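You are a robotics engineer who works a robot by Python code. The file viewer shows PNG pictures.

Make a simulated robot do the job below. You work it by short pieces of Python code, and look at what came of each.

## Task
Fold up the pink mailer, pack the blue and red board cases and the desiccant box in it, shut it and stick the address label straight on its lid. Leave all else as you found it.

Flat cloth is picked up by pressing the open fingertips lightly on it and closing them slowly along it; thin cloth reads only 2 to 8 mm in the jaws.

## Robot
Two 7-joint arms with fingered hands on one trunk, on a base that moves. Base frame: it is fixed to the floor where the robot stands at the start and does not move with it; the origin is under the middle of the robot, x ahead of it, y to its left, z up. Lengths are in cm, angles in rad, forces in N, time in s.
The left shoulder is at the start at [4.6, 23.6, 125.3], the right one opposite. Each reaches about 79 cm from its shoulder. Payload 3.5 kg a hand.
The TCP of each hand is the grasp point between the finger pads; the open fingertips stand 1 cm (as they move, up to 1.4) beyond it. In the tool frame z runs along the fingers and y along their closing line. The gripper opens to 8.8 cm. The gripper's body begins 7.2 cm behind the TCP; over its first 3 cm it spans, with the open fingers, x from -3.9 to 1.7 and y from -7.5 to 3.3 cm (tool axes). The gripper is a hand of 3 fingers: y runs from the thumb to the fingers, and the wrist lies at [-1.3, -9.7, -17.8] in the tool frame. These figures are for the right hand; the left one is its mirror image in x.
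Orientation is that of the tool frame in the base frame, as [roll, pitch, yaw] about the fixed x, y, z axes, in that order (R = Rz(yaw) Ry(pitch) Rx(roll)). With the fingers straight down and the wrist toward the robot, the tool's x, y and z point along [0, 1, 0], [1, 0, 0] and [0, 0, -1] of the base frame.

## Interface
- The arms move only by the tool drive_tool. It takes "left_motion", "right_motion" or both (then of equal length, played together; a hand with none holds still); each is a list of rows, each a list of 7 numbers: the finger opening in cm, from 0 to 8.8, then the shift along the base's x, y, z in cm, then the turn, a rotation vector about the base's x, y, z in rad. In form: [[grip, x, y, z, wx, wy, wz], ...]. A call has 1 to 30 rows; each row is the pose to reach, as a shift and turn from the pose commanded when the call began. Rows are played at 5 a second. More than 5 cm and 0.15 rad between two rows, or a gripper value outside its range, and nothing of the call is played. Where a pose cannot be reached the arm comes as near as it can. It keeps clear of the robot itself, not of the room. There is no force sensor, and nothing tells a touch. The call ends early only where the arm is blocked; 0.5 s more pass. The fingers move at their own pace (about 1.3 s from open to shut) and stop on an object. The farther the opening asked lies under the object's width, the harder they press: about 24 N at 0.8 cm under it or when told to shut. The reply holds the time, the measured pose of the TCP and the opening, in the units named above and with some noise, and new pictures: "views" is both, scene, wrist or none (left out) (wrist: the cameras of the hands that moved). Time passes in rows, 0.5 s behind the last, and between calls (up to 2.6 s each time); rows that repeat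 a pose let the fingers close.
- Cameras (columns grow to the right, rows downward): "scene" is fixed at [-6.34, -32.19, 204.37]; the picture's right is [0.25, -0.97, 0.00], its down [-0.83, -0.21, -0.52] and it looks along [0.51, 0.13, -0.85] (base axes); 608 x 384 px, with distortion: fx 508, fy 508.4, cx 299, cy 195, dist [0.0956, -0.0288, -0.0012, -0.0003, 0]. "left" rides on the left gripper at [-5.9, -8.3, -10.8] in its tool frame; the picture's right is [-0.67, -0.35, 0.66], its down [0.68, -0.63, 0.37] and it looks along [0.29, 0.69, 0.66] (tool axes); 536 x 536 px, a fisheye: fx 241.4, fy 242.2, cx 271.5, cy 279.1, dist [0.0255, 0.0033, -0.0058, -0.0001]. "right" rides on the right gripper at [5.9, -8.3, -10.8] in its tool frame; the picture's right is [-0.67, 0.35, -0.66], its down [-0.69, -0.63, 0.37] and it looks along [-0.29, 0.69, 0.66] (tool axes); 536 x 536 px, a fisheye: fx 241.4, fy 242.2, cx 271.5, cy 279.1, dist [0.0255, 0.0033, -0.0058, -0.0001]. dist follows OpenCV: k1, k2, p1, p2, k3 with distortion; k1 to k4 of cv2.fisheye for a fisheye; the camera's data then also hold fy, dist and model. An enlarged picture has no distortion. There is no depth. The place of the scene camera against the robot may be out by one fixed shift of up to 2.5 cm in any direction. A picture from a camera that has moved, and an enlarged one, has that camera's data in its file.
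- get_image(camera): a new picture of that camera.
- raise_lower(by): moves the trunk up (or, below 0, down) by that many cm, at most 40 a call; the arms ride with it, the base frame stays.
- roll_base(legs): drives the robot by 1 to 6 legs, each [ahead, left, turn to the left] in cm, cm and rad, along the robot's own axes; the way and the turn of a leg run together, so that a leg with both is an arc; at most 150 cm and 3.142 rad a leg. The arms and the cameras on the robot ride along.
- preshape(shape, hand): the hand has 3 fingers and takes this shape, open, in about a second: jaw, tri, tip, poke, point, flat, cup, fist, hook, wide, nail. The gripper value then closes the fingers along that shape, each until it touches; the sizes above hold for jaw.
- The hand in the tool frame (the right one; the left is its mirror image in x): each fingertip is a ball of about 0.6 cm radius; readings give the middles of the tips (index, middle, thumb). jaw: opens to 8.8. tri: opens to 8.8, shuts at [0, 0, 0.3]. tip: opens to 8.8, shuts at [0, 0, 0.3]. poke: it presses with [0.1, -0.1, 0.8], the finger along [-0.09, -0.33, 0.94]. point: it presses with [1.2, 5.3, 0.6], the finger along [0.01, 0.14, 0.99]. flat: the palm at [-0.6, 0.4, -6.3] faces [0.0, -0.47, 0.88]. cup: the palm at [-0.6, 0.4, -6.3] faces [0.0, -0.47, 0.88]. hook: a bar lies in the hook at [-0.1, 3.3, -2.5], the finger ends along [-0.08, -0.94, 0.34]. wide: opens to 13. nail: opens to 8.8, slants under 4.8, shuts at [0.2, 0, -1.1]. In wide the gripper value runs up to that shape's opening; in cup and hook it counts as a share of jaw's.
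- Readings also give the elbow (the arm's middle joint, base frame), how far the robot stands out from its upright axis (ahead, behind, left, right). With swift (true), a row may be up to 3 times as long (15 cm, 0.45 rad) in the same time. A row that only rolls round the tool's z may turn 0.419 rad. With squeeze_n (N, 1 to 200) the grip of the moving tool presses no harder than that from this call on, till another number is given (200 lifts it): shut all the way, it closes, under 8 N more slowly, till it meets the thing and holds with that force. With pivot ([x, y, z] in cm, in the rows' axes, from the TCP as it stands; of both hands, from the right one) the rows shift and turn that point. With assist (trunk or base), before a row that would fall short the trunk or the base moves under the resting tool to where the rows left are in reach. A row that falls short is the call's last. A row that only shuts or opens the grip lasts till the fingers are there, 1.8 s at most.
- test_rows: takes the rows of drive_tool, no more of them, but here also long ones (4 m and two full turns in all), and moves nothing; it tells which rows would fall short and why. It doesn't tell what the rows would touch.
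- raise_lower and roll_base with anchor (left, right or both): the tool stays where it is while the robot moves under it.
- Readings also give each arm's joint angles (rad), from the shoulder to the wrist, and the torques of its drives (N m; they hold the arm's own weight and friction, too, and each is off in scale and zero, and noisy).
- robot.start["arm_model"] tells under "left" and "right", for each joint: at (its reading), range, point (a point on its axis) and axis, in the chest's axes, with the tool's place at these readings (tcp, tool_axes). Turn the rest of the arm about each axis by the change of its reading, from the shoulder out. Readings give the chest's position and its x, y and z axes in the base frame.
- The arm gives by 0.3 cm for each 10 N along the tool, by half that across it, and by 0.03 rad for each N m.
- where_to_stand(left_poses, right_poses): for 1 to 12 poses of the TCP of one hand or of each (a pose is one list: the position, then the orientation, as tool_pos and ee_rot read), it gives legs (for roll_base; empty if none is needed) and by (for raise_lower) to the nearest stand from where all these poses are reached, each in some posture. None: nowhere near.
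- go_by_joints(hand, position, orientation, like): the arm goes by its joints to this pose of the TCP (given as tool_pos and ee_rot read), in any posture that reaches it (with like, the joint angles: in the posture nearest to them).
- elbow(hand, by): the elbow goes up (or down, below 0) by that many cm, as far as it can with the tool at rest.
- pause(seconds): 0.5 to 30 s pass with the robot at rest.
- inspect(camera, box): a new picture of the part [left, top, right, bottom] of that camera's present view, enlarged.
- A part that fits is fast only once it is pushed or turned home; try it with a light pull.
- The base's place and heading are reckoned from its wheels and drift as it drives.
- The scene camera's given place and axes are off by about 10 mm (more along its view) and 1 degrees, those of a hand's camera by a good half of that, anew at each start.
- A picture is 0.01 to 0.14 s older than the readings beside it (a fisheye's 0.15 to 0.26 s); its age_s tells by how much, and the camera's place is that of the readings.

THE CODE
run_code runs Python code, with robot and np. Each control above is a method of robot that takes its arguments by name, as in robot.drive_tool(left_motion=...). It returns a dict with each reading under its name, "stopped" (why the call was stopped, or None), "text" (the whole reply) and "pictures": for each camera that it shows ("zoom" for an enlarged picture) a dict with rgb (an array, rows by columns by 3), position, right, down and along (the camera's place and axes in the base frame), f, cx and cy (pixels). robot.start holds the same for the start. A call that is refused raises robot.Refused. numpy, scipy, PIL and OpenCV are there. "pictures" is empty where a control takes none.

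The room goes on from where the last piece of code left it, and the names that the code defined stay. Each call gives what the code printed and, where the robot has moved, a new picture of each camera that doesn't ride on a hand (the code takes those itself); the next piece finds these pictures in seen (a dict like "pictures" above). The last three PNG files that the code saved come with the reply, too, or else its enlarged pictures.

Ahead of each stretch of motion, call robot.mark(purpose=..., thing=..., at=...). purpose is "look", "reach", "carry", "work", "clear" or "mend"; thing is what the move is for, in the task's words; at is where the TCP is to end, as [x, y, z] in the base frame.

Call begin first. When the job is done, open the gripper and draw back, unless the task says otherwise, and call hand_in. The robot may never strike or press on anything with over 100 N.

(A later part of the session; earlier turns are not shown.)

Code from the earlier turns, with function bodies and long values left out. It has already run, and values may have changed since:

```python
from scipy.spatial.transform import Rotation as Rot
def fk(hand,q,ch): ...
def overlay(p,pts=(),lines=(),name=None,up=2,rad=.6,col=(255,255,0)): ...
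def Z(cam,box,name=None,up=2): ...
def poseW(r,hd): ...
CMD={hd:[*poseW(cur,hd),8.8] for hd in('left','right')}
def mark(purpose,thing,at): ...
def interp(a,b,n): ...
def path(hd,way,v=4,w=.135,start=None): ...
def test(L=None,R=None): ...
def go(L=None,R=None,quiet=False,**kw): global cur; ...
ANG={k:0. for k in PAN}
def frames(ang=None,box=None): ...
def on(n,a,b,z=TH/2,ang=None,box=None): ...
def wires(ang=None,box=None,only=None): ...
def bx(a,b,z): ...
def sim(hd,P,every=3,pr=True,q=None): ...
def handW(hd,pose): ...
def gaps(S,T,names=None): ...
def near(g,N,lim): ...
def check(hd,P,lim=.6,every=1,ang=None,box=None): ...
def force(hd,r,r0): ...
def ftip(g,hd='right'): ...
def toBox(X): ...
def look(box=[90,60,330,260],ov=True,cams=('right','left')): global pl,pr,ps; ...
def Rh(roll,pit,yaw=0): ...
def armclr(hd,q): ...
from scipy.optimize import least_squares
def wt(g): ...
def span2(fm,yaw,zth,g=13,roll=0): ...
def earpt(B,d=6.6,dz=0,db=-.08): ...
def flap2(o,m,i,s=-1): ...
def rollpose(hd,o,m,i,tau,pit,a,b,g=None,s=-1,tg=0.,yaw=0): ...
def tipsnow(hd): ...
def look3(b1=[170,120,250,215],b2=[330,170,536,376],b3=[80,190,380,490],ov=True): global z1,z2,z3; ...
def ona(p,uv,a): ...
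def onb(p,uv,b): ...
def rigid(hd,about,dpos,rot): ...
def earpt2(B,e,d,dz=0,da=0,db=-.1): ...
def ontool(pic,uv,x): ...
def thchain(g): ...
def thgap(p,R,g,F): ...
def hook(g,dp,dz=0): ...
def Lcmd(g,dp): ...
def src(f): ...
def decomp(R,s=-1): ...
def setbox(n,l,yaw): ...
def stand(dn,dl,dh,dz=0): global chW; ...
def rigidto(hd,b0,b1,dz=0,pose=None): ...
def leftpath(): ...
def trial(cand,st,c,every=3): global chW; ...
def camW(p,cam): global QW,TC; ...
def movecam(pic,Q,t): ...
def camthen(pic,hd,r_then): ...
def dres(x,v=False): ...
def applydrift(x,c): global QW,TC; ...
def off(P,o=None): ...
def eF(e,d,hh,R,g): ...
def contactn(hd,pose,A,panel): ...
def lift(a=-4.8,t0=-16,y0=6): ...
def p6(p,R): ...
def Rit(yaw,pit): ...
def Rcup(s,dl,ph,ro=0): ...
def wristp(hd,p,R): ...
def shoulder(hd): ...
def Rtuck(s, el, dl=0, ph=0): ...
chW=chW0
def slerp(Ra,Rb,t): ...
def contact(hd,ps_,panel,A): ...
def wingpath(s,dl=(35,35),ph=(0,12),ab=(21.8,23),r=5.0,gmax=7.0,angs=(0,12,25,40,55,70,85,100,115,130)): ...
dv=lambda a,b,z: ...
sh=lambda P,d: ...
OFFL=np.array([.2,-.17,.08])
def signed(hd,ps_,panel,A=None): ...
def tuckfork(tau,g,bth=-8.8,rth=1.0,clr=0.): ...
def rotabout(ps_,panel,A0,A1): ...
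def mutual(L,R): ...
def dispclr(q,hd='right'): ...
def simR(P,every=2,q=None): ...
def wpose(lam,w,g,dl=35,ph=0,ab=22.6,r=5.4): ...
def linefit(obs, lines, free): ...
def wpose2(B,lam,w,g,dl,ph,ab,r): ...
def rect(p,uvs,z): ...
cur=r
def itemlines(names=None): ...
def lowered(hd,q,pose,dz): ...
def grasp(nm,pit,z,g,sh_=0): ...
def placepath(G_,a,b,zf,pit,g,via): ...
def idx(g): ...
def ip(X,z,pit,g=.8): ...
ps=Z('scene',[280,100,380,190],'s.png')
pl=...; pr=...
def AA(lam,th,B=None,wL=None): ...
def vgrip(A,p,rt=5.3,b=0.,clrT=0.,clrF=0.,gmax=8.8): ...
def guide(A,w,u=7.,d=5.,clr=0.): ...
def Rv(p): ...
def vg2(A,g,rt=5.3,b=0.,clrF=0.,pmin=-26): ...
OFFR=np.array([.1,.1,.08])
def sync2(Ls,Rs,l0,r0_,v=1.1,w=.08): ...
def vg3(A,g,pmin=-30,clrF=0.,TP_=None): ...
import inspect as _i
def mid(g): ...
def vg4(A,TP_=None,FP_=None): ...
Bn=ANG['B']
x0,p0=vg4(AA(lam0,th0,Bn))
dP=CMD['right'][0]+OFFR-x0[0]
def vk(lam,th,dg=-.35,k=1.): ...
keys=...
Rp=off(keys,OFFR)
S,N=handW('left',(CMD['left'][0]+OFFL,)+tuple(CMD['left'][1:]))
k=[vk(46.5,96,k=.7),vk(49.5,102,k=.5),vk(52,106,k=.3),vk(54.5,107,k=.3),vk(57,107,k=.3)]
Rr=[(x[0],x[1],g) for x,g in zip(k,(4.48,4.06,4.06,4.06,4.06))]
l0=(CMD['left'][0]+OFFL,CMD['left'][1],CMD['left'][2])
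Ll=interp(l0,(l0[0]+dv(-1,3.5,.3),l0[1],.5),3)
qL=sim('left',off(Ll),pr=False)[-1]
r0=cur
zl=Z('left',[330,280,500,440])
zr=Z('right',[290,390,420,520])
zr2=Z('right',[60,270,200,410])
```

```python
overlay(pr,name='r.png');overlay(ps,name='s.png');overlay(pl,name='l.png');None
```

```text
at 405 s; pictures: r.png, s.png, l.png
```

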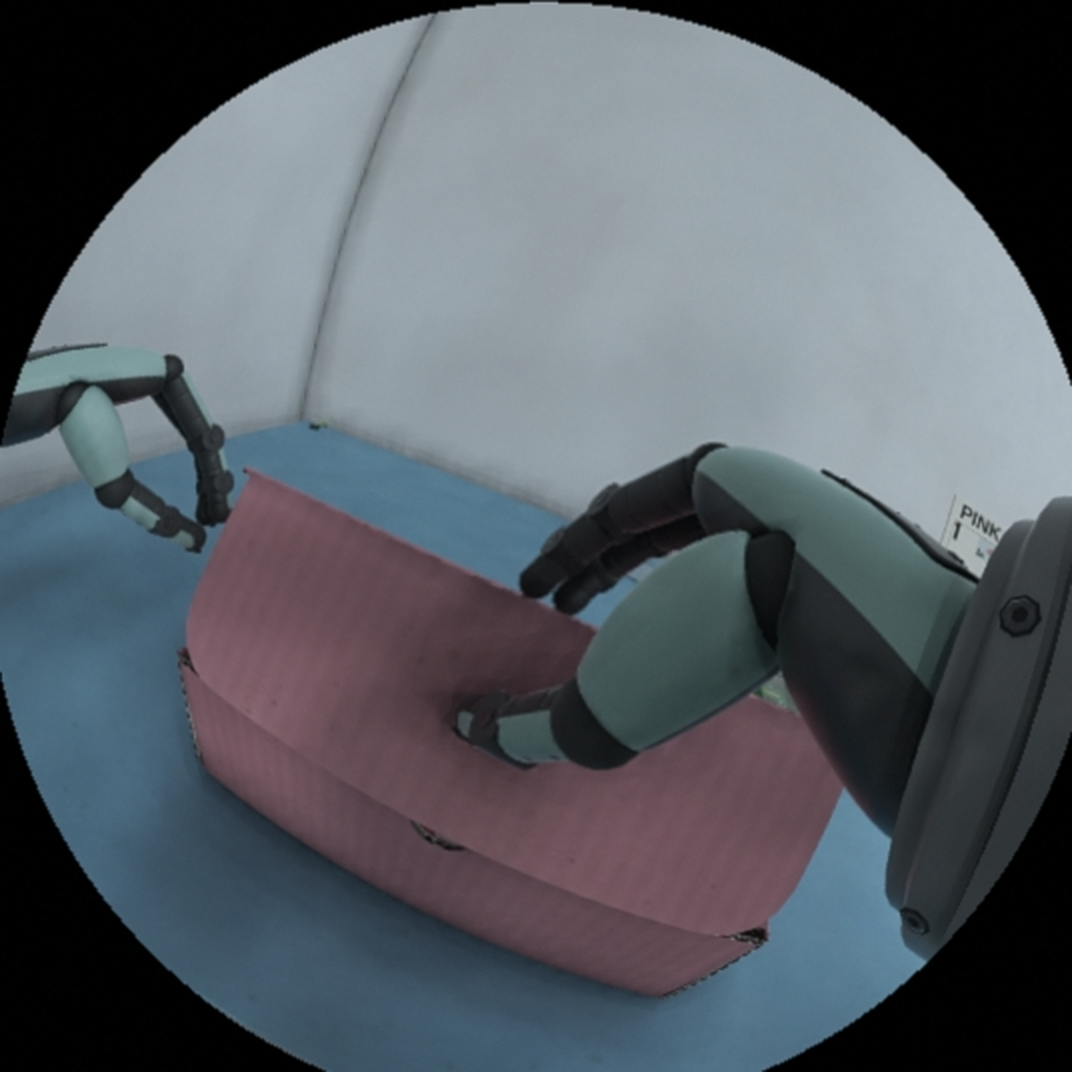

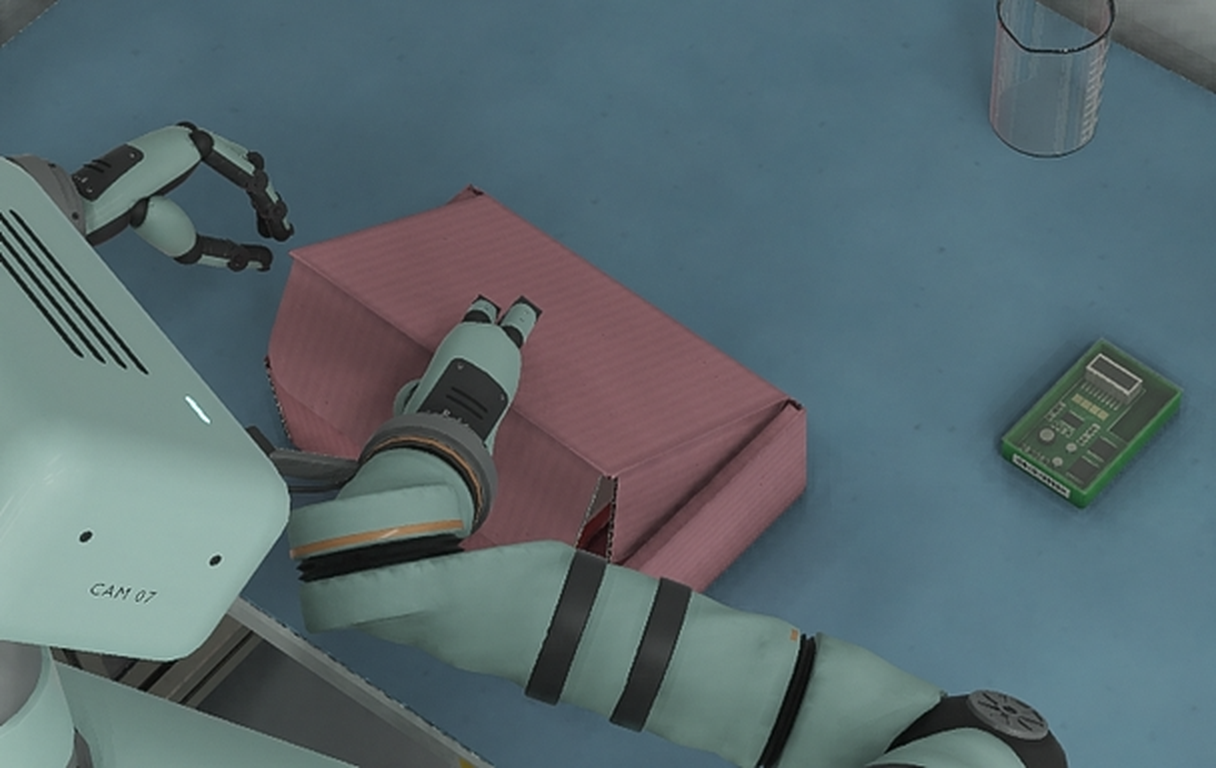

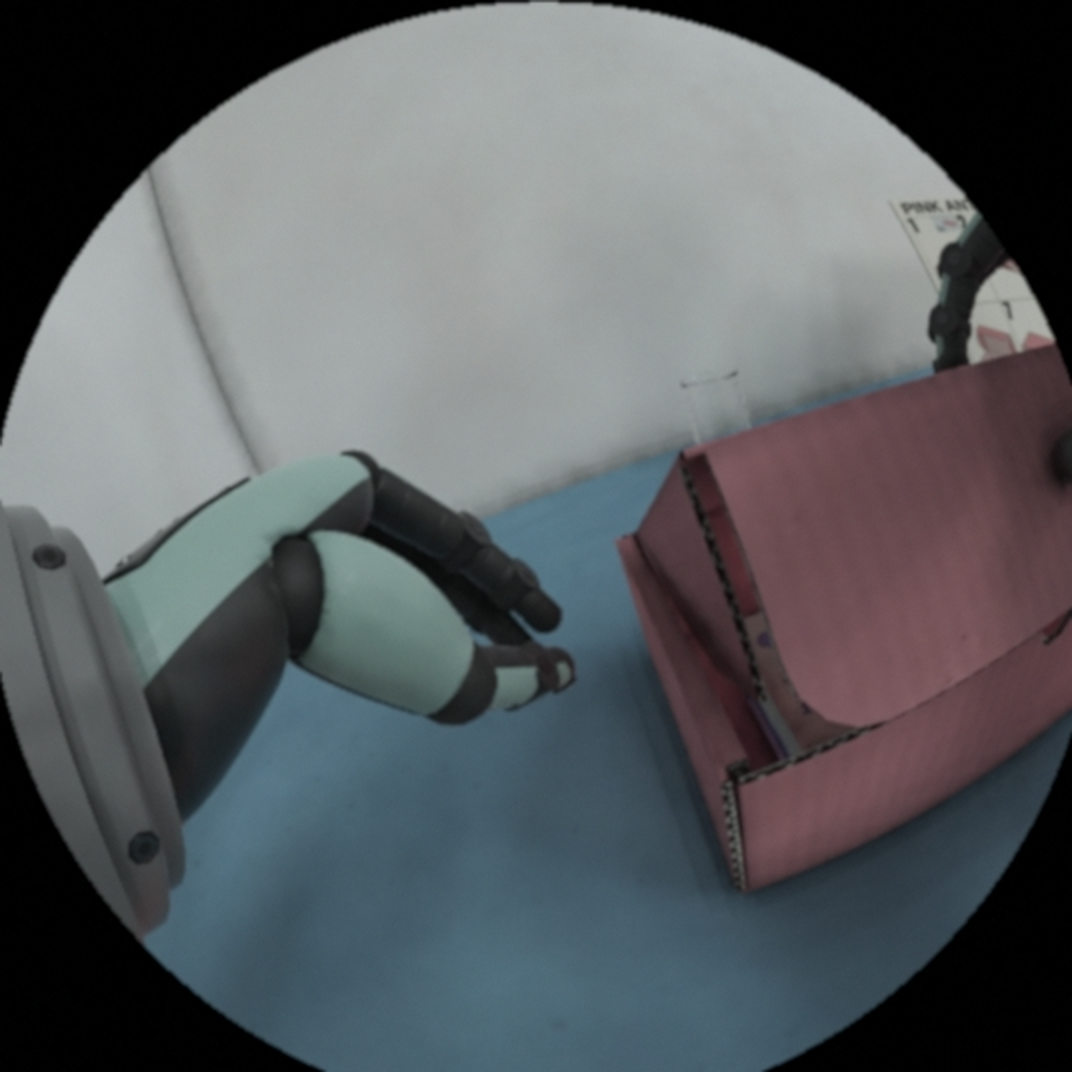

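```python
obs=[(ps,(799,404),'B',15.9,-12.28,0),(ps,(471,185),'B',15.9,12.28,0),(ps,(290,253),'lid',31.5,11.5,0),(ps,(613,477),'lid',31.5,-11.5,0),
(pl,(680,456),'lid',31.5,11.5,0),(zl,(231,260),'F',-15.8,12.28,.1),(zl,(260,432),'base',-8.25,12.4,0),
(pr,(244,470),'lid',31.5,11.5,0),(zr2,(428,406),'F',-15.8,12.28,0),(zr2,(456,704),'base',-8.25,12.4,0),(zr,(273,521),'F',-15.8,-12.28,0),(zr,(137,615),'base',-8.25,-12.4,0)]
ln=[(zl,uv,'tuck',(38.7,9),(38.7,-9),0) for uv in((520,189),(700,141),(1000,59))]+[(zr2,uv,'tuck',(38.7,9),(38.7,-9),0) for uv in((600,508),(900,669))]+[(zr,(80,425),'tuck',(38.7,9),(38.7,-9),0)]+[(pl,uv,'lid',(31.5,11),(31.5,-9),0) for uv in((800,418),(1000,357))]
linefit(obs,ln,['n','l','yaw','F','B','lid','tuck'])
print('lam',ANG['B']+ANG['lid']-90,'tip outer',toBox(on('tuck',38.7,0,0)),'F top inner',toBox(on('F',-15.8,0,.2)))
W_=wires(only=['F','lid','tuck','B','mL','mR'])
overlay(zl,lines=W_,name='r.png');overlay(zr2,lines=W_,name='l.png');overlay(ps,lines=W_,name='s.png')
T=frames();tp=tipsnow('right')
for X in tp: print('tuck',((X-T['tuck'][1])@T['tuck'][0]).round(2),'lid',((X-T['lid'][1])@T['lid'][0]).round(2))
pm,Rm=poseW(cur,'right');print(((tp-pm)@Rm).round(2))
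```

```text
{'n': 17.2, 'l': -49.2, 'yaw': -3.2, 'F': 88.4, 'B': 93.2, 'lid': 57.6, 'tuck': 89.3}
res [0.18 0.25 0.11 0.14 0.16 0.08 0.23 0.3  0.22 0.11 0.05 0.1  0.07 0.1  0.11 0.07 0.06 0.02 0.12 0.16]
lam 60.82584102949056 tip outer [-9.56  0.    9.23] F top inner [-8.29 -0.    7.73]
tuck [30.75  0.5   2.26] lid [29.33  0.5  -0.63]
tuck [30.67 -0.64  3.2 ] lid [28.39 -0.64 -0.7 ]
tuck [34.65  0.07 -0.73] lid [32.36  0.07  3.24]
[[ 0.2   2.31  0.34]
 [-1.14  2.95  0.3 ]
 [-0.17 -2.61  0.23]]
at 405 s; pictures: scene, r.png, l.png, s.png
```

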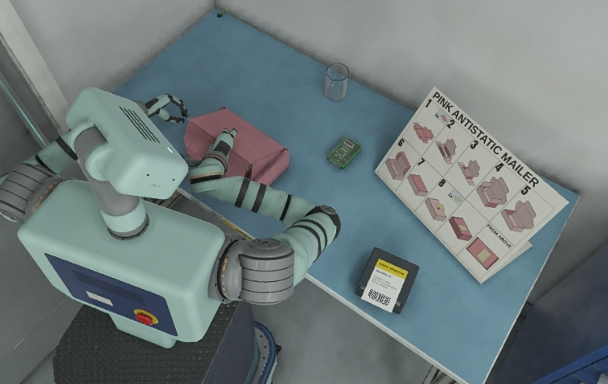

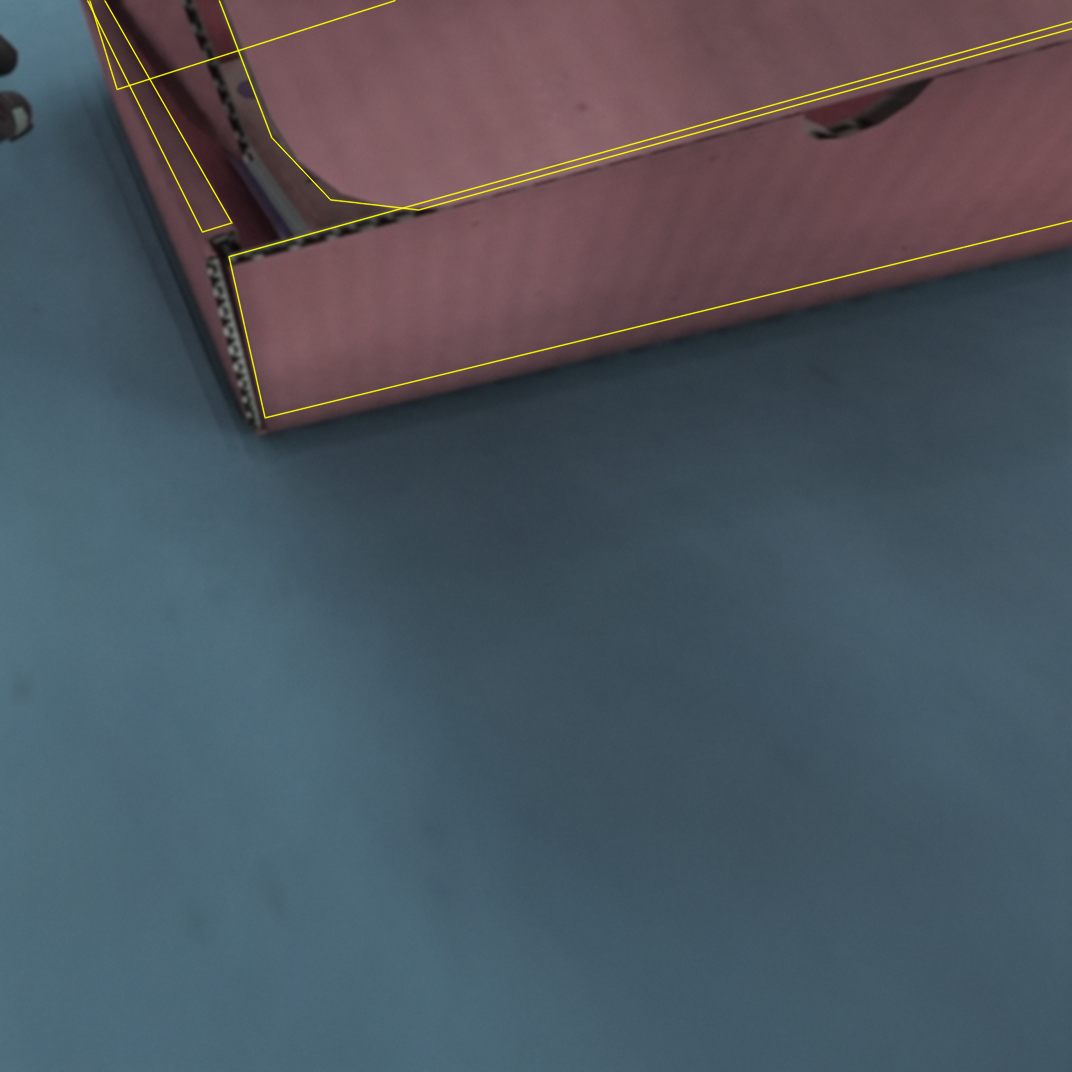

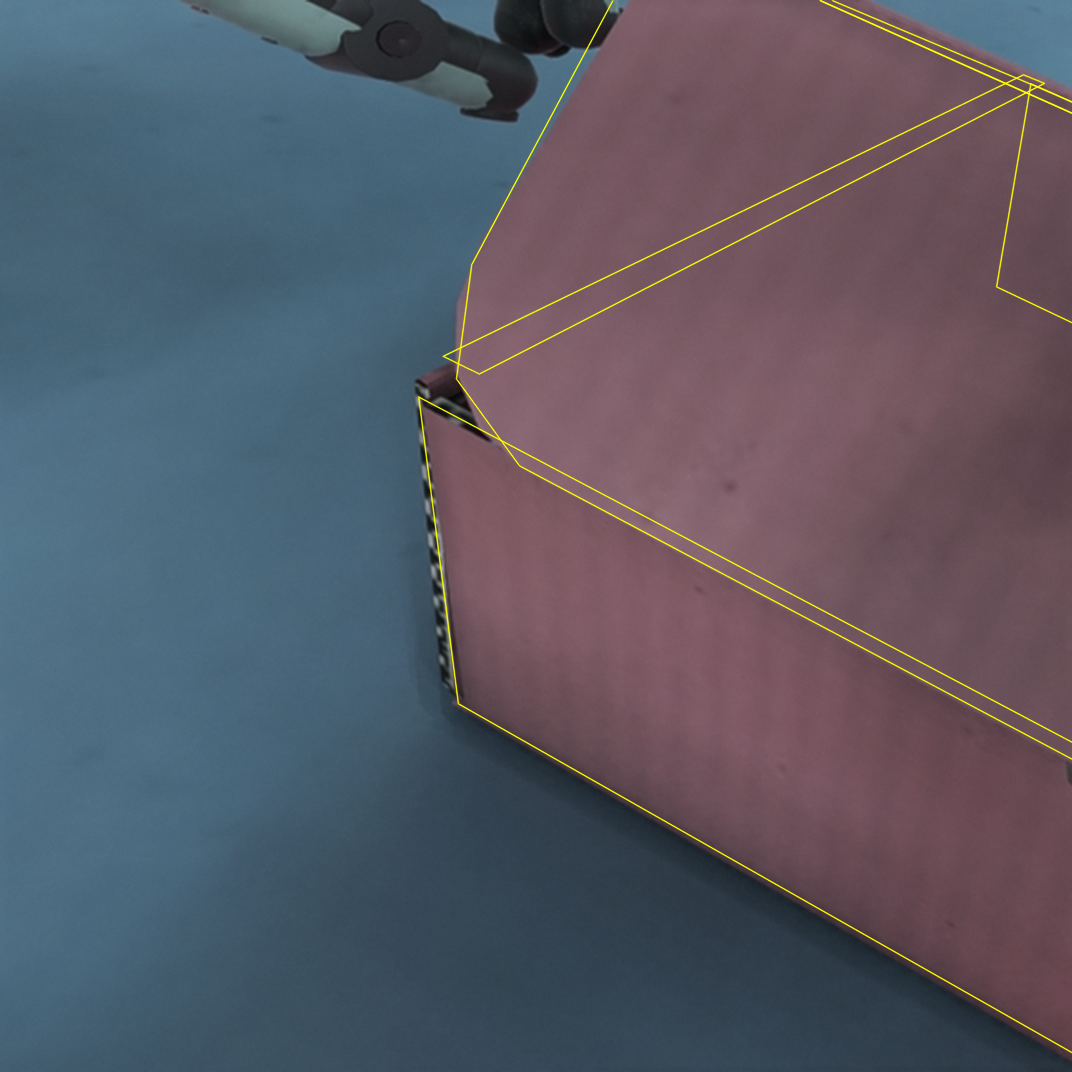

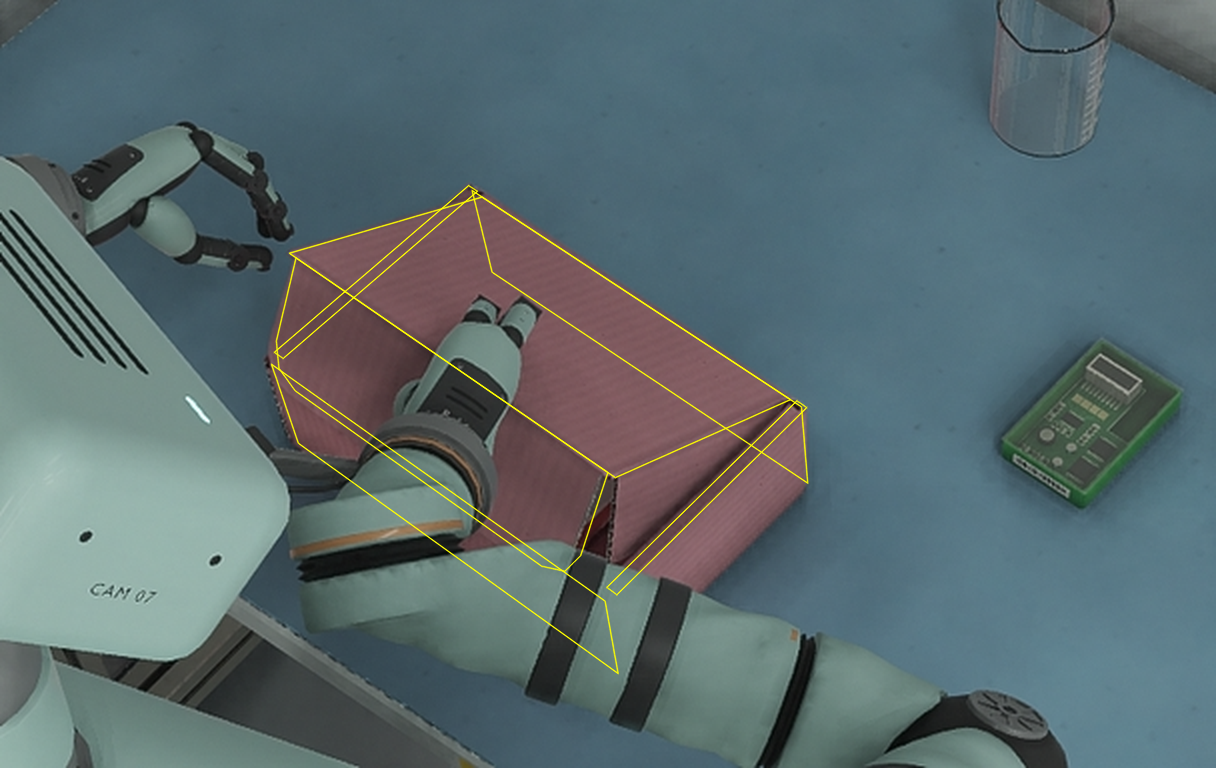

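```python
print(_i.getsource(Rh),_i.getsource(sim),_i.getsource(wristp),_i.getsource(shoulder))
T=frames();l0=(CMD['left'][0]+OFFL,CMD['left'][1],CMD['left'][2]);rr=(poseW(cur,'right')[0],poseW(cur,'right')[1],4.06)
print('left now',toBox(l0[0]))
def backstop(roll,pit,yaw,b0,z0,g=8.8,gap=0.):
    R=Rh(roll,pit,yaw);x=(bx(9,b0,z0)-R@ftip(g,'left'),R,g)
    for it in range(4):
        S,N=handW('left',x);gp=gaps(S,T,['B'])['B'];m=np.isin(N,['index','middle']);x=(x[0]+dv(gap-gp[m].min(),0,0),R,g)
    return x
for roll,pit,yaw,b0 in((-15,10,-40,8.5),(-15,10,-50,7.5),(-25,10,-40,8),(-15,0,-50,7),(-28,15,-45,7.5),(-20,15,-55,7)):
    x=backstop(roll,pit,yaw,b0,5.8);S,N=handW('left',x);gp=gaps(S,T)
    i=gp['B'].argmin()
    P=path('left',[(x[0]+[0,0,5],x[1],8.8),x],start=l0);q=sim('left',P,pr=False)[-1];p_,R_,J,_=fk('left',q,chW())
    print((roll,pit,yaw,b0),toBox(x[0]).round(1),'contact',toBox(S[i,:3]).round(1),near(gp,N,1.2),'| mut',mutual([x],[rr]),'err %.1f'%np.linalg.norm(p_-x[0]),q,armclr('left',q),'reach %.1f'%np.linalg.norm(J[5]-J[1]))
```

```text
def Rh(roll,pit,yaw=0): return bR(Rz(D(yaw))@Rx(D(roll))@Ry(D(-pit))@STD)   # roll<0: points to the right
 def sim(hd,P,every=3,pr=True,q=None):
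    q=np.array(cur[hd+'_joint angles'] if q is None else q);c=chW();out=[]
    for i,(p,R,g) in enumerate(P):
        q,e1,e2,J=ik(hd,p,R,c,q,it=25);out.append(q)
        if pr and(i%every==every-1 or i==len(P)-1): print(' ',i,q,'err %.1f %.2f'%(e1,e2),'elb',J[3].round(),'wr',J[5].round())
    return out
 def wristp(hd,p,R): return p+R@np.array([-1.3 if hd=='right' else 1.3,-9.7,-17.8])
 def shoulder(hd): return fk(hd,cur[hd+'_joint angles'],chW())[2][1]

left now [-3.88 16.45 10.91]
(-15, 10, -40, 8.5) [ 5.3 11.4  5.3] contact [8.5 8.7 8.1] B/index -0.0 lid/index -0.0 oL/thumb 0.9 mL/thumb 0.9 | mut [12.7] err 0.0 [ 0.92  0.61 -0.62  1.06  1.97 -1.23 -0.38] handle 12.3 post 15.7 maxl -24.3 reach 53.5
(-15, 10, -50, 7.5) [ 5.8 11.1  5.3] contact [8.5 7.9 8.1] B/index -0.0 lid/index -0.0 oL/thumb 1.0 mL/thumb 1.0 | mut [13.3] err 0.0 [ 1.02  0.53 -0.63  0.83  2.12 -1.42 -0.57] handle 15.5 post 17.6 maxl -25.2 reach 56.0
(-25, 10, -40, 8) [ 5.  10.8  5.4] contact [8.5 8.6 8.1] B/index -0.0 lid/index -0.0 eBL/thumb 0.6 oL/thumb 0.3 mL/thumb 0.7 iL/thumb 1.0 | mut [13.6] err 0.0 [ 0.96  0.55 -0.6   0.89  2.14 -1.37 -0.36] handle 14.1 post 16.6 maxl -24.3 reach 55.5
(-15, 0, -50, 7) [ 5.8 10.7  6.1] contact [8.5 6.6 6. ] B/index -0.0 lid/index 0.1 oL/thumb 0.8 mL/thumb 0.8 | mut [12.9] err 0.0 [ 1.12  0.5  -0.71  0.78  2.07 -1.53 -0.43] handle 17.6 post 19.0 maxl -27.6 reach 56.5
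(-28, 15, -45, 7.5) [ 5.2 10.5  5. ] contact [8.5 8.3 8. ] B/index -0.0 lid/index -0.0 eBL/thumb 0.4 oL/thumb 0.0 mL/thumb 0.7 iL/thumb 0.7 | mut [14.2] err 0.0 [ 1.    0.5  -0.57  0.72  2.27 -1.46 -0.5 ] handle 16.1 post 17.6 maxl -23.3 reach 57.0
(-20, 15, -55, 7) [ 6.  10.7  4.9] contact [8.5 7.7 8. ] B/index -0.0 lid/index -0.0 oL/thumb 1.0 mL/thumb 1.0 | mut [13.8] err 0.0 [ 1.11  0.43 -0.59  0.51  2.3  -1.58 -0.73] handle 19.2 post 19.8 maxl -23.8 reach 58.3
at 405 s; pictures: none, as the robot has not moved
```

```python
xb=backstop(-10,3,-42,8.4,6.0);S,N=handW('left',xb);gp=gaps(S,T);print(toBox(xb[0]),near(gp,N,1.6),toBox(S[gp['B'].argmin(),:3]))
Rb=xb[1]
way=[(bx(2.2,16.2,11.6),slerp(l0[1],Rb,.45),5.0,2.2),(xb[0]+dv(1.2,1.6,4.6),Rb,8.8,2.0),(xb[0]+dv(1.3,.4,1.2),Rb,8.8,2.0),(xb[0]+dv(.7,0,0),Rb,8.8,1.4),(xb[0],Rb,8.8,.5)]
Ll=path('left',way,start=l0);print(len(Ll));check('left',Ll,lim=1.5)
qs=sim('left',off(Ll),every=3);print([armclr('left',q) for q in qs[::4]]);test(L=off(Ll))
tp=tipsnow('right');pm,Rm=poseW(cur,'right');TT=(tp-pm)@Rm
TPn=(tp[2]-T['tuck'][1])@T['tuck'][0];FPn=(tp[1]-T['lid'][1])@T['lid'][0];Bn=ANG['B']
def vg5(A,TP_=None,lift=0.):
    T=frames(A);X=T['tuck'][0]@(TPn if TP_ is None else TP_)+T['tuck'][1]
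    def Y(p): return (X+Rv(p)@(TT[1]-TT[2])-T['lid'][1])@T['lid'][0]
    p=least_squares(lambda v:[Y(v[0])[2]-FPn[2]+lift],[20.]).x[0];R=Rv(p)
    return (X-R@TT[2],R,CMD['right'][2]),p,31.5-Y(p)[0]
lam0=ANG['B']+ANG['lid']-90;th0=ANG['tuck']
x0,p0,d0=vg5(AA(lam0,th0,Bn));print('now',x0[0],p0,d0,'cmd',CMD['right'][0]+OFFR,np.degrees(Rot.from_matrix(x0[1]@CMD['right'][1].T).as_rotvec()))
for lam,th in((60,95),(59.5,101),(59.5,107),(63,107),(67,106),(72,103),(76,100)):
    A=AA(lam,th,Bn);x,p,d=vg5(A);S,N=handW('right',x)
    print(lam,th,'p %.1f d %.2f'%(p,d),x[0].round(2),'tip',toBox(on('tuck',38.7,0,0,A)).round(2),near(gaps(S,frames(A)),N,.8))
```

```text
[ 5.31 11.58  6.07] B/index -0.0 lid/index -0.0 wL/thenar 1.2 oL/thumb 1.1 mL/thumb 1.1 [8.37 8.37 8.3 ]
13
   left 9 B/index 1.4 lid/index 1.4 
   left 10 B/index 0.6 lid/index 0.6 wL/thenar 1.4 oL/thumb 1.1 mL/thumb 1.1 
   left 11 B/index 0.3 lid/index 0.3 wL/thenar 1.3 oL/thumb 1.1 mL/thumb 1.1 
   left 12 B/index -0.0 lid/index -0.0 wL/thenar 1.2 oL/thumb 1.1 mL/thumb 1.1 
  2 [ 0.58  0.89 -0.44  1.67  1.56 -0.85  0.25] err 0.0 0.00 elb [-22. -18.  21.] wr [  6. -23.  24.]
  5 [ 0.87  0.78 -0.58  1.34  1.85 -1.17 -0.08] err 0.0 0.00 elb [-14. -20.  24.] wr [ 14. -24.  26.]
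  8 [ 1.04  0.63 -0.66  1.05  1.94 -1.37 -0.28] err 0.0 0.00 elb [ -9. -24.  26.] wr [ 20. -26.  26.]
  11 [ 0.98  0.61 -0.67  1.08  1.89 -1.31 -0.3 ] err 0.0 0.00 elb [-10. -24.  24.] wr [ 19. -27.  23.]
  12 [ 0.97  0.62 -0.68  1.1   1.89 -1.31 -0.29] err 0.0 0.00 elb [-10. -24.  24.] wr [ 18. -27.  23.]
['handle 7.9 post 13.2 maxl -18.5', 'handle 6.2 post 11.2 maxl -18.9', 'handle 13.1 post 15.4 maxl -24.1', 'handle 12.5 post 15.5 maxl -24.1']
test 13 ['every row is in reach']
now [ 11.32 -48.8   14.32] 21.56013923518093 3.096990642633841 cmd [ 11.52 -49.    14.19] [-0.01 -0.2  -0.62]
60 95 p 21.8 d 3.34 [ 11.63 -48.82  14.34] tip [-8.91 -0.    9.13] lid/middle -0.1 tuck/thumb 0.3
59.5 101 p 21.8 d 3.64 [ 11.94 -48.84  14.27] tip [-8.21  0.    8.98] lid/middle -0.1 tuck/thumb 0.3
59.5 107 p 21.9 d 3.97 [ 12.23 -48.85  14.1 ] tip [-7.49  0.    8.76] lid/middle -0.1 tuck/thumb 0.3
63 107 p 25.4 d 3.97 [ 11.87 -48.83  13.31] tip [-7.52 -0.    7.83] lid/middle -0.1 tuck/thumb 0.3
67 106 p 29.4 d 3.92 [ 11.47 -48.81  12.41] tip [-7.6   0.    6.78] lid/middle -0.1 tuck/thumb 0.3
72 103 p 34.4 d 3.75 [ 10.96 -48.78  11.28] tip [-7.83 -0.    5.47] lid/middle -0.1 tuck/thumb 0.3
76 100 p 38.3 d 3.59 [ 10.59 -48.76  10.34] tip [-8.01 -0.    4.42] F/thumb 0.1 lid/middle -0.1 tuck/thumb 0.3
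at 405 s; pictures: scene
```

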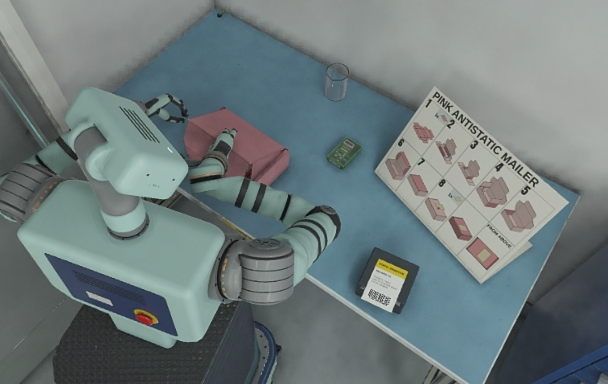

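```python
way=[(bx(-.5,15.8,11.4),Rh(-12,18,-3),3.0,2.2),(bx(4.2,15,11.6),Rh(-8,8,-20),6.5,2.2),(xb[0]+dv(1.2,1.2,4.4),Rh(-10,3,-38),8.8,2.0),(xb[0]+dv(1.3,.4,1.2),Rb,8.8,2.0),(xb[0]+dv(.7,0,0),Rb,8.8,1.4),(xb[0],Rb,8.8,.7)]
Ll=path('left',way,w=.146,start=l0);print(len(Ll));check('left',Ll,lim=1.8)
qs=sim('left',off(Ll),every=3);print([armclr('left',q)[:11] for q in qs]);test(L=off(Ll));print(mutual(Ll,[rr]))
```

```text
13
   left 10 B/index 1.4 lid/index 1.4 oL/thumb 1.8 mL/thumb 1.8 
   left 11 B/index 0.6 lid/index 0.6 eBL/thumb 1.7 wL/thenar 1.4 oL/thumb 1.1 mL/thumb 1.1 iL/thumb 1.8 
   left 12 B/index -0.0 lid/index -0.0 eBL/thumb 1.7 wL/thenar 1.2 oL/thumb 1.1 mL/thumb 1.1 iL/thumb 1.8 
  2 [ 0.48  0.8  -0.36  1.88  1.06 -1.03  0.69] err 0.0 0.00 elb [-24. -19.  19.] wr [  3. -28.  25.]
  5 [ 0.82  0.8  -0.55  1.52  1.53 -1.15  0.25] err 0.0 0.00 elb [-15. -20.  24.] wr [ 12. -26.  27.]
  8 [ 1.02  0.64 -0.61  1.13  1.86 -1.38 -0.15] err 0.0 0.00 elb [-10. -24.  25.] wr [ 19. -26.  27.]
  11 [ 0.98  0.58 -0.61  1.05  1.85 -1.35 -0.3 ] err 0.0 0.00 elb [-10. -25.  24.] wr [ 19. -27.  23.]
  12 [ 0.95  0.6  -0.61  1.1   1.85 -1.35 -0.28] err 0.0 0.00 elb [-10. -25.  23.] wr [ 18. -27.  23.]
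['handle 9.3 ', 'handle 9.0 ', 'handle 8.7 ', 'handle 7.3 ', 'handle 6.7 ', 'handle 6.9 ', 'handle 8.1 ', 'handle 9.9 ', 'handle 12.3', 'handle 13.1', 'handle 14.0', 'handle 13.7', 'handle 12.9']
test 13 ['every row is in reach']
[11.7 11.4 11.2 12.6 13.  13.2 13.4 13.6 13.8 13.2 12.6 12.  12. ]
at 405 s; pictures: scene
```

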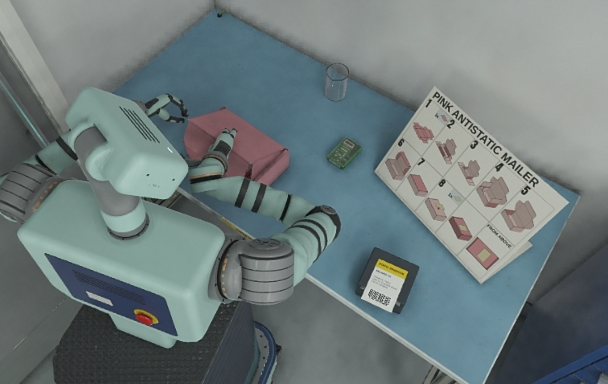

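```python
way=[(bx(0,15.4,11.2),Rh(-8,16,0),3.0,2.4),(bx(5.5,14.8,11.2),Rh(-2,5,-8),6.5,2.4),(xb[0]+dv(1.6,2.0,4.6),Rh(-5,2,-31),8.8,2.0),(xb[0]+dv(1.3,.6,1.6),Rb,8.8,2.0),(xb[0]+dv(.7,0,0),Rb,8.8,1.8),(xb[0],Rb,8.8,.7)]
Ll=path('left',way,w=.146,start=l0);print(len(Ll));check('left',Ll,lim=1.8)
qs=sim('left',off(Ll),every=3);print([armclr('left',q)[:11] for q in qs]);test(L=off(Ll));print(mutual(Ll,[rr]))
```

```text
14
   left 10 B/index 1.5 lid/index 1.5 
   left 11 B/index 1.1 lid/index 1.1 oL/thumb 1.6 mL/thumb 1.6 
   left 12 B/index 0.6 lid/index 0.6 eBL/thumb 1.7 wL/thenar 1.4 oL/thumb 1.1 mL/thumb 1.1 iL/thumb 1.8 
   left 13 B/index -0.0 lid/index -0.0 eBL/thumb 1.7 wL/thenar 1.2 oL/thumb 1.1 mL/thumb 1.1 iL/thumb 1.8 
  2 [ 0.51  0.76 -0.38  1.9   0.96 -1.16  0.79] err 0.0 0.00 elb [-22. -20.  18.] wr [  4. -30.  25.]
  5 [ 0.83  0.7  -0.54  1.57  1.2  -1.31  0.6 ] err 0.0 0.00 elb [-14. -22.  22.] wr [ 13. -31.  28.]
  8 [ 0.97  0.64 -0.56  1.26  1.64 -1.35  0.01] err 0.0 0.00 elb [-11. -23.  24.] wr [ 18. -28.  28.]
  11 [ 0.97  0.55 -0.54  1.04  1.82 -1.42 -0.29] err 0.0 0.00 elb [ -9. -26.  23.] wr [ 19. -27.  24.]
  13 [ 0.93  0.56 -0.54  1.1   1.81 -1.4  -0.27] err 0.0 0.00 elb [-10. -25.  22.] wr [ 18. -27.  23.]
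['handle 9.7 ', 'handle 9.6 ', 'handle 9.3 ', 'handle 8.5 ', 'handle 8.1 ', 'handle 9.0 ', 'handle 9.4 ', 'handle 10.3', 'handle 11.7', 'handle 12.9', 'handle 14.4', 'handle 14.3', 'handle 14.2', 'handle 13.5']
test 14 ['every row is in reach']
[11.3 10.7 10.3 10.3  9.7  9.3 10.4 11.4 12.5 12.7 12.9 12.4 12.  12. ]
at 405 s; pictures: scene
```

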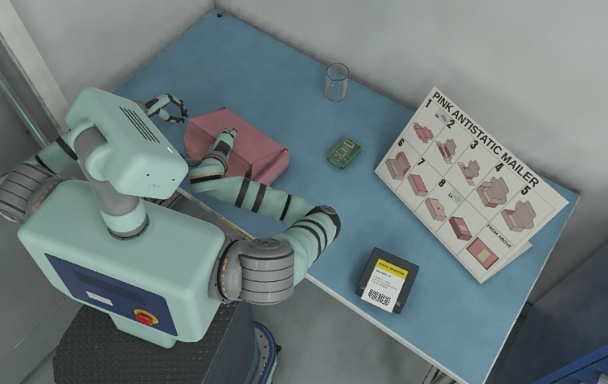

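```python
mark('reach','pink mailer (brace its back wall)',xb[0])
ok=go(L=off(Ll))
if ok:
    dP=CMD['right'][0]+OFFR-x0[0]
    def vk5(lam,th,k=1.):
        x,p,d=vg5(AA(lam,th,Bn));return (x[0]+dP*k,x[1],x[2])
    Rr=[vk5(60,95),vk5(59.5,101),vk5(59.5,107)]
    mark('work','pink mailer tuck flap',Rr[-1][0]);r0=cur
    ok=go(R=off(Rr,OFFR));print(force('right',cur,r0),force('left',cur,r0))
ANG.update(AA(59.5,107,Bn));look(box=[160,70,340,220],ov=False)
```

```text
msg ["left joints allow a turn about the tool's z of: [0.524, -2.793]"]
t 408.5
  left W [ 23.04 -37.99   6.09] err [ 0.14 -0.21  0.1 ] [-0.3 -0.2  0.2] open 8.12 elb [-10. -25.  22.] 
     q [0.918, 0.564, -0.518, 1.126, 1.796, -1.412, -0.257] tq [12.61, 4.35, 1.94, 3.16, 0.43, -0.54, -0.05]
  right W [ 11.3  -48.82  14.29] err [-0.11  0.28  0.18] [0.1 0.2 0.3] open 4.27 elb [  5. -86.  19.] 
     q [0.916, 0.339, -1.196, 2.063, 0.417, -2.0, 2.538] tq [8.2, 0.96, 5.08, 1.64, -0.59, -0.55, -0.19]
  msg ["right joints allow a turn about the tool's z of: [0.698, -4.887]"]
t 410.0
  left W [ 23.01 -38.01   6.07] err [ 0.11 -0.22  0.08] [-0.3 -0.3  0.2] open 8.02 elb [-10. -26.  22.] 
     q [0.918, 0.562, -0.518, 1.124, 1.796, -1.412, -0.257] tq [13.47, 4.15, 2.09, 3.4, 0.4, -0.48, -0.07]
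  right W [ 12.1  -49.03  14.05] err [-0.24  0.12  0.17] [0.1 0.3 0.5] open 4.12 elb [  5. -86.  19.] 
     q [0.923, 0.349, -1.196, 2.044, 0.408, -1.977, 2.532] tq [8.41, 3.79, 5.59, 1.19, -0.74, -0.72, -0.2]
[-1.77  5.02 -1.02] [-1.13  0.37 -0.61]
at 412 s; pictures: scene, r.png, s.png, l.png
```

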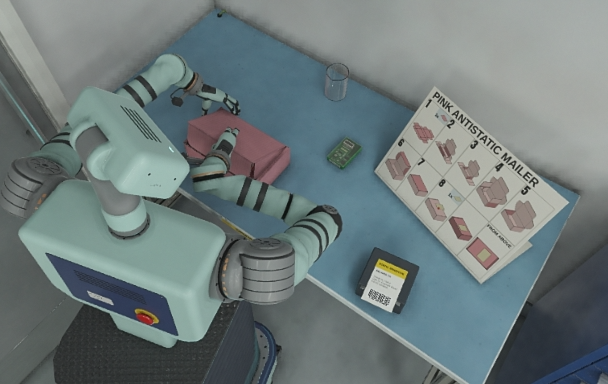

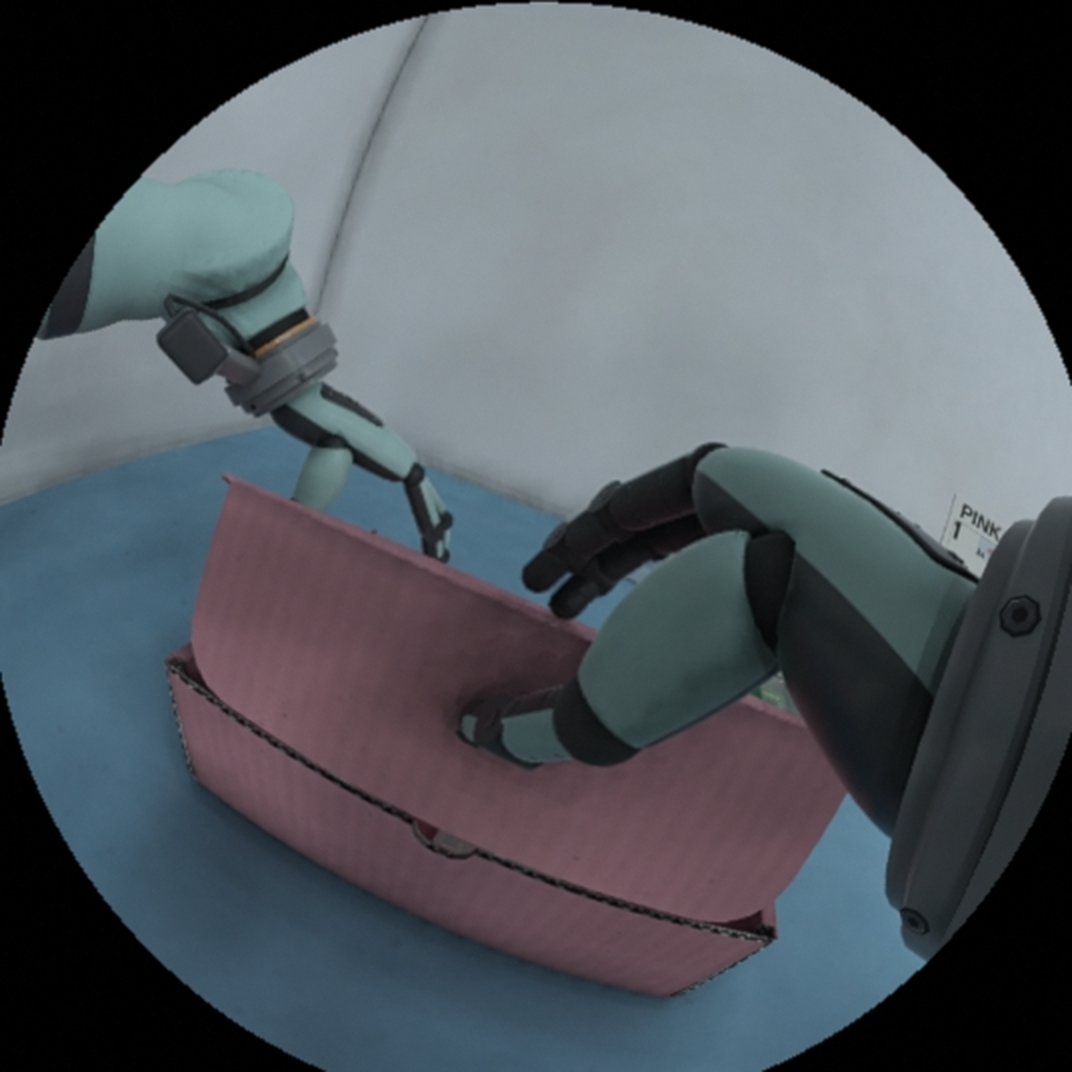

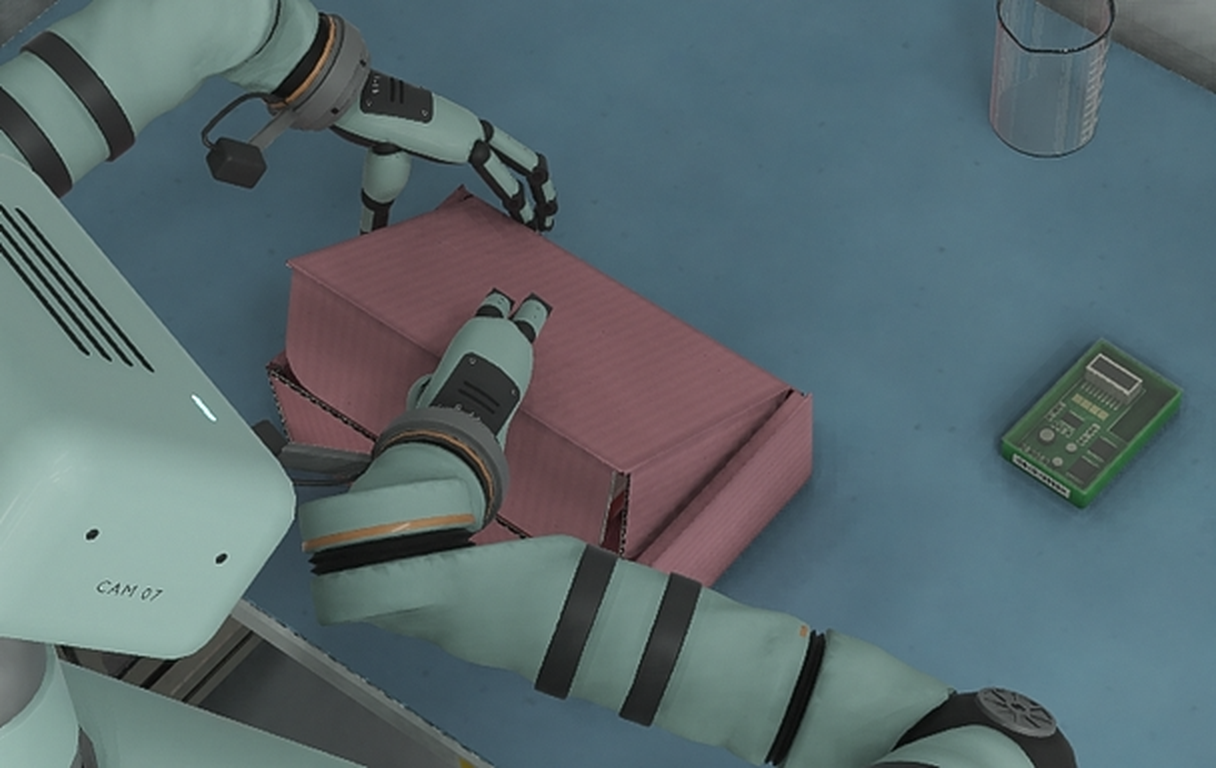

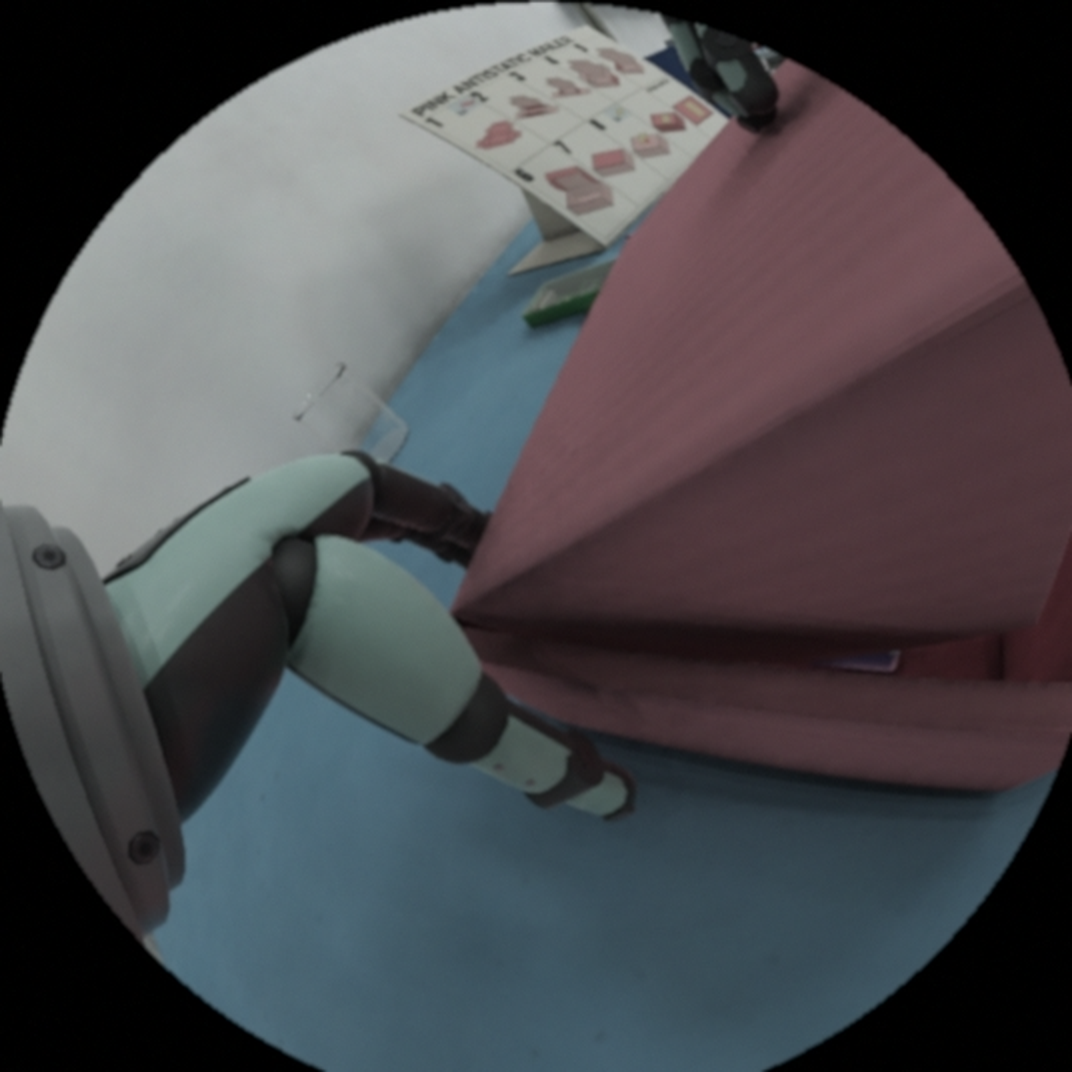

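```python
za=Z('right',[170,370,270,450]);overlay(za,name='a.png')
zr=Z('right',[310,420,400,500]);overlay(zr,name='b.png')
zr2=Z('right',[70,295,160,395]);overlay(zr2,name='c.png');None
```

```text
at 416 s; pictures: a.png, b.png, c.png
```

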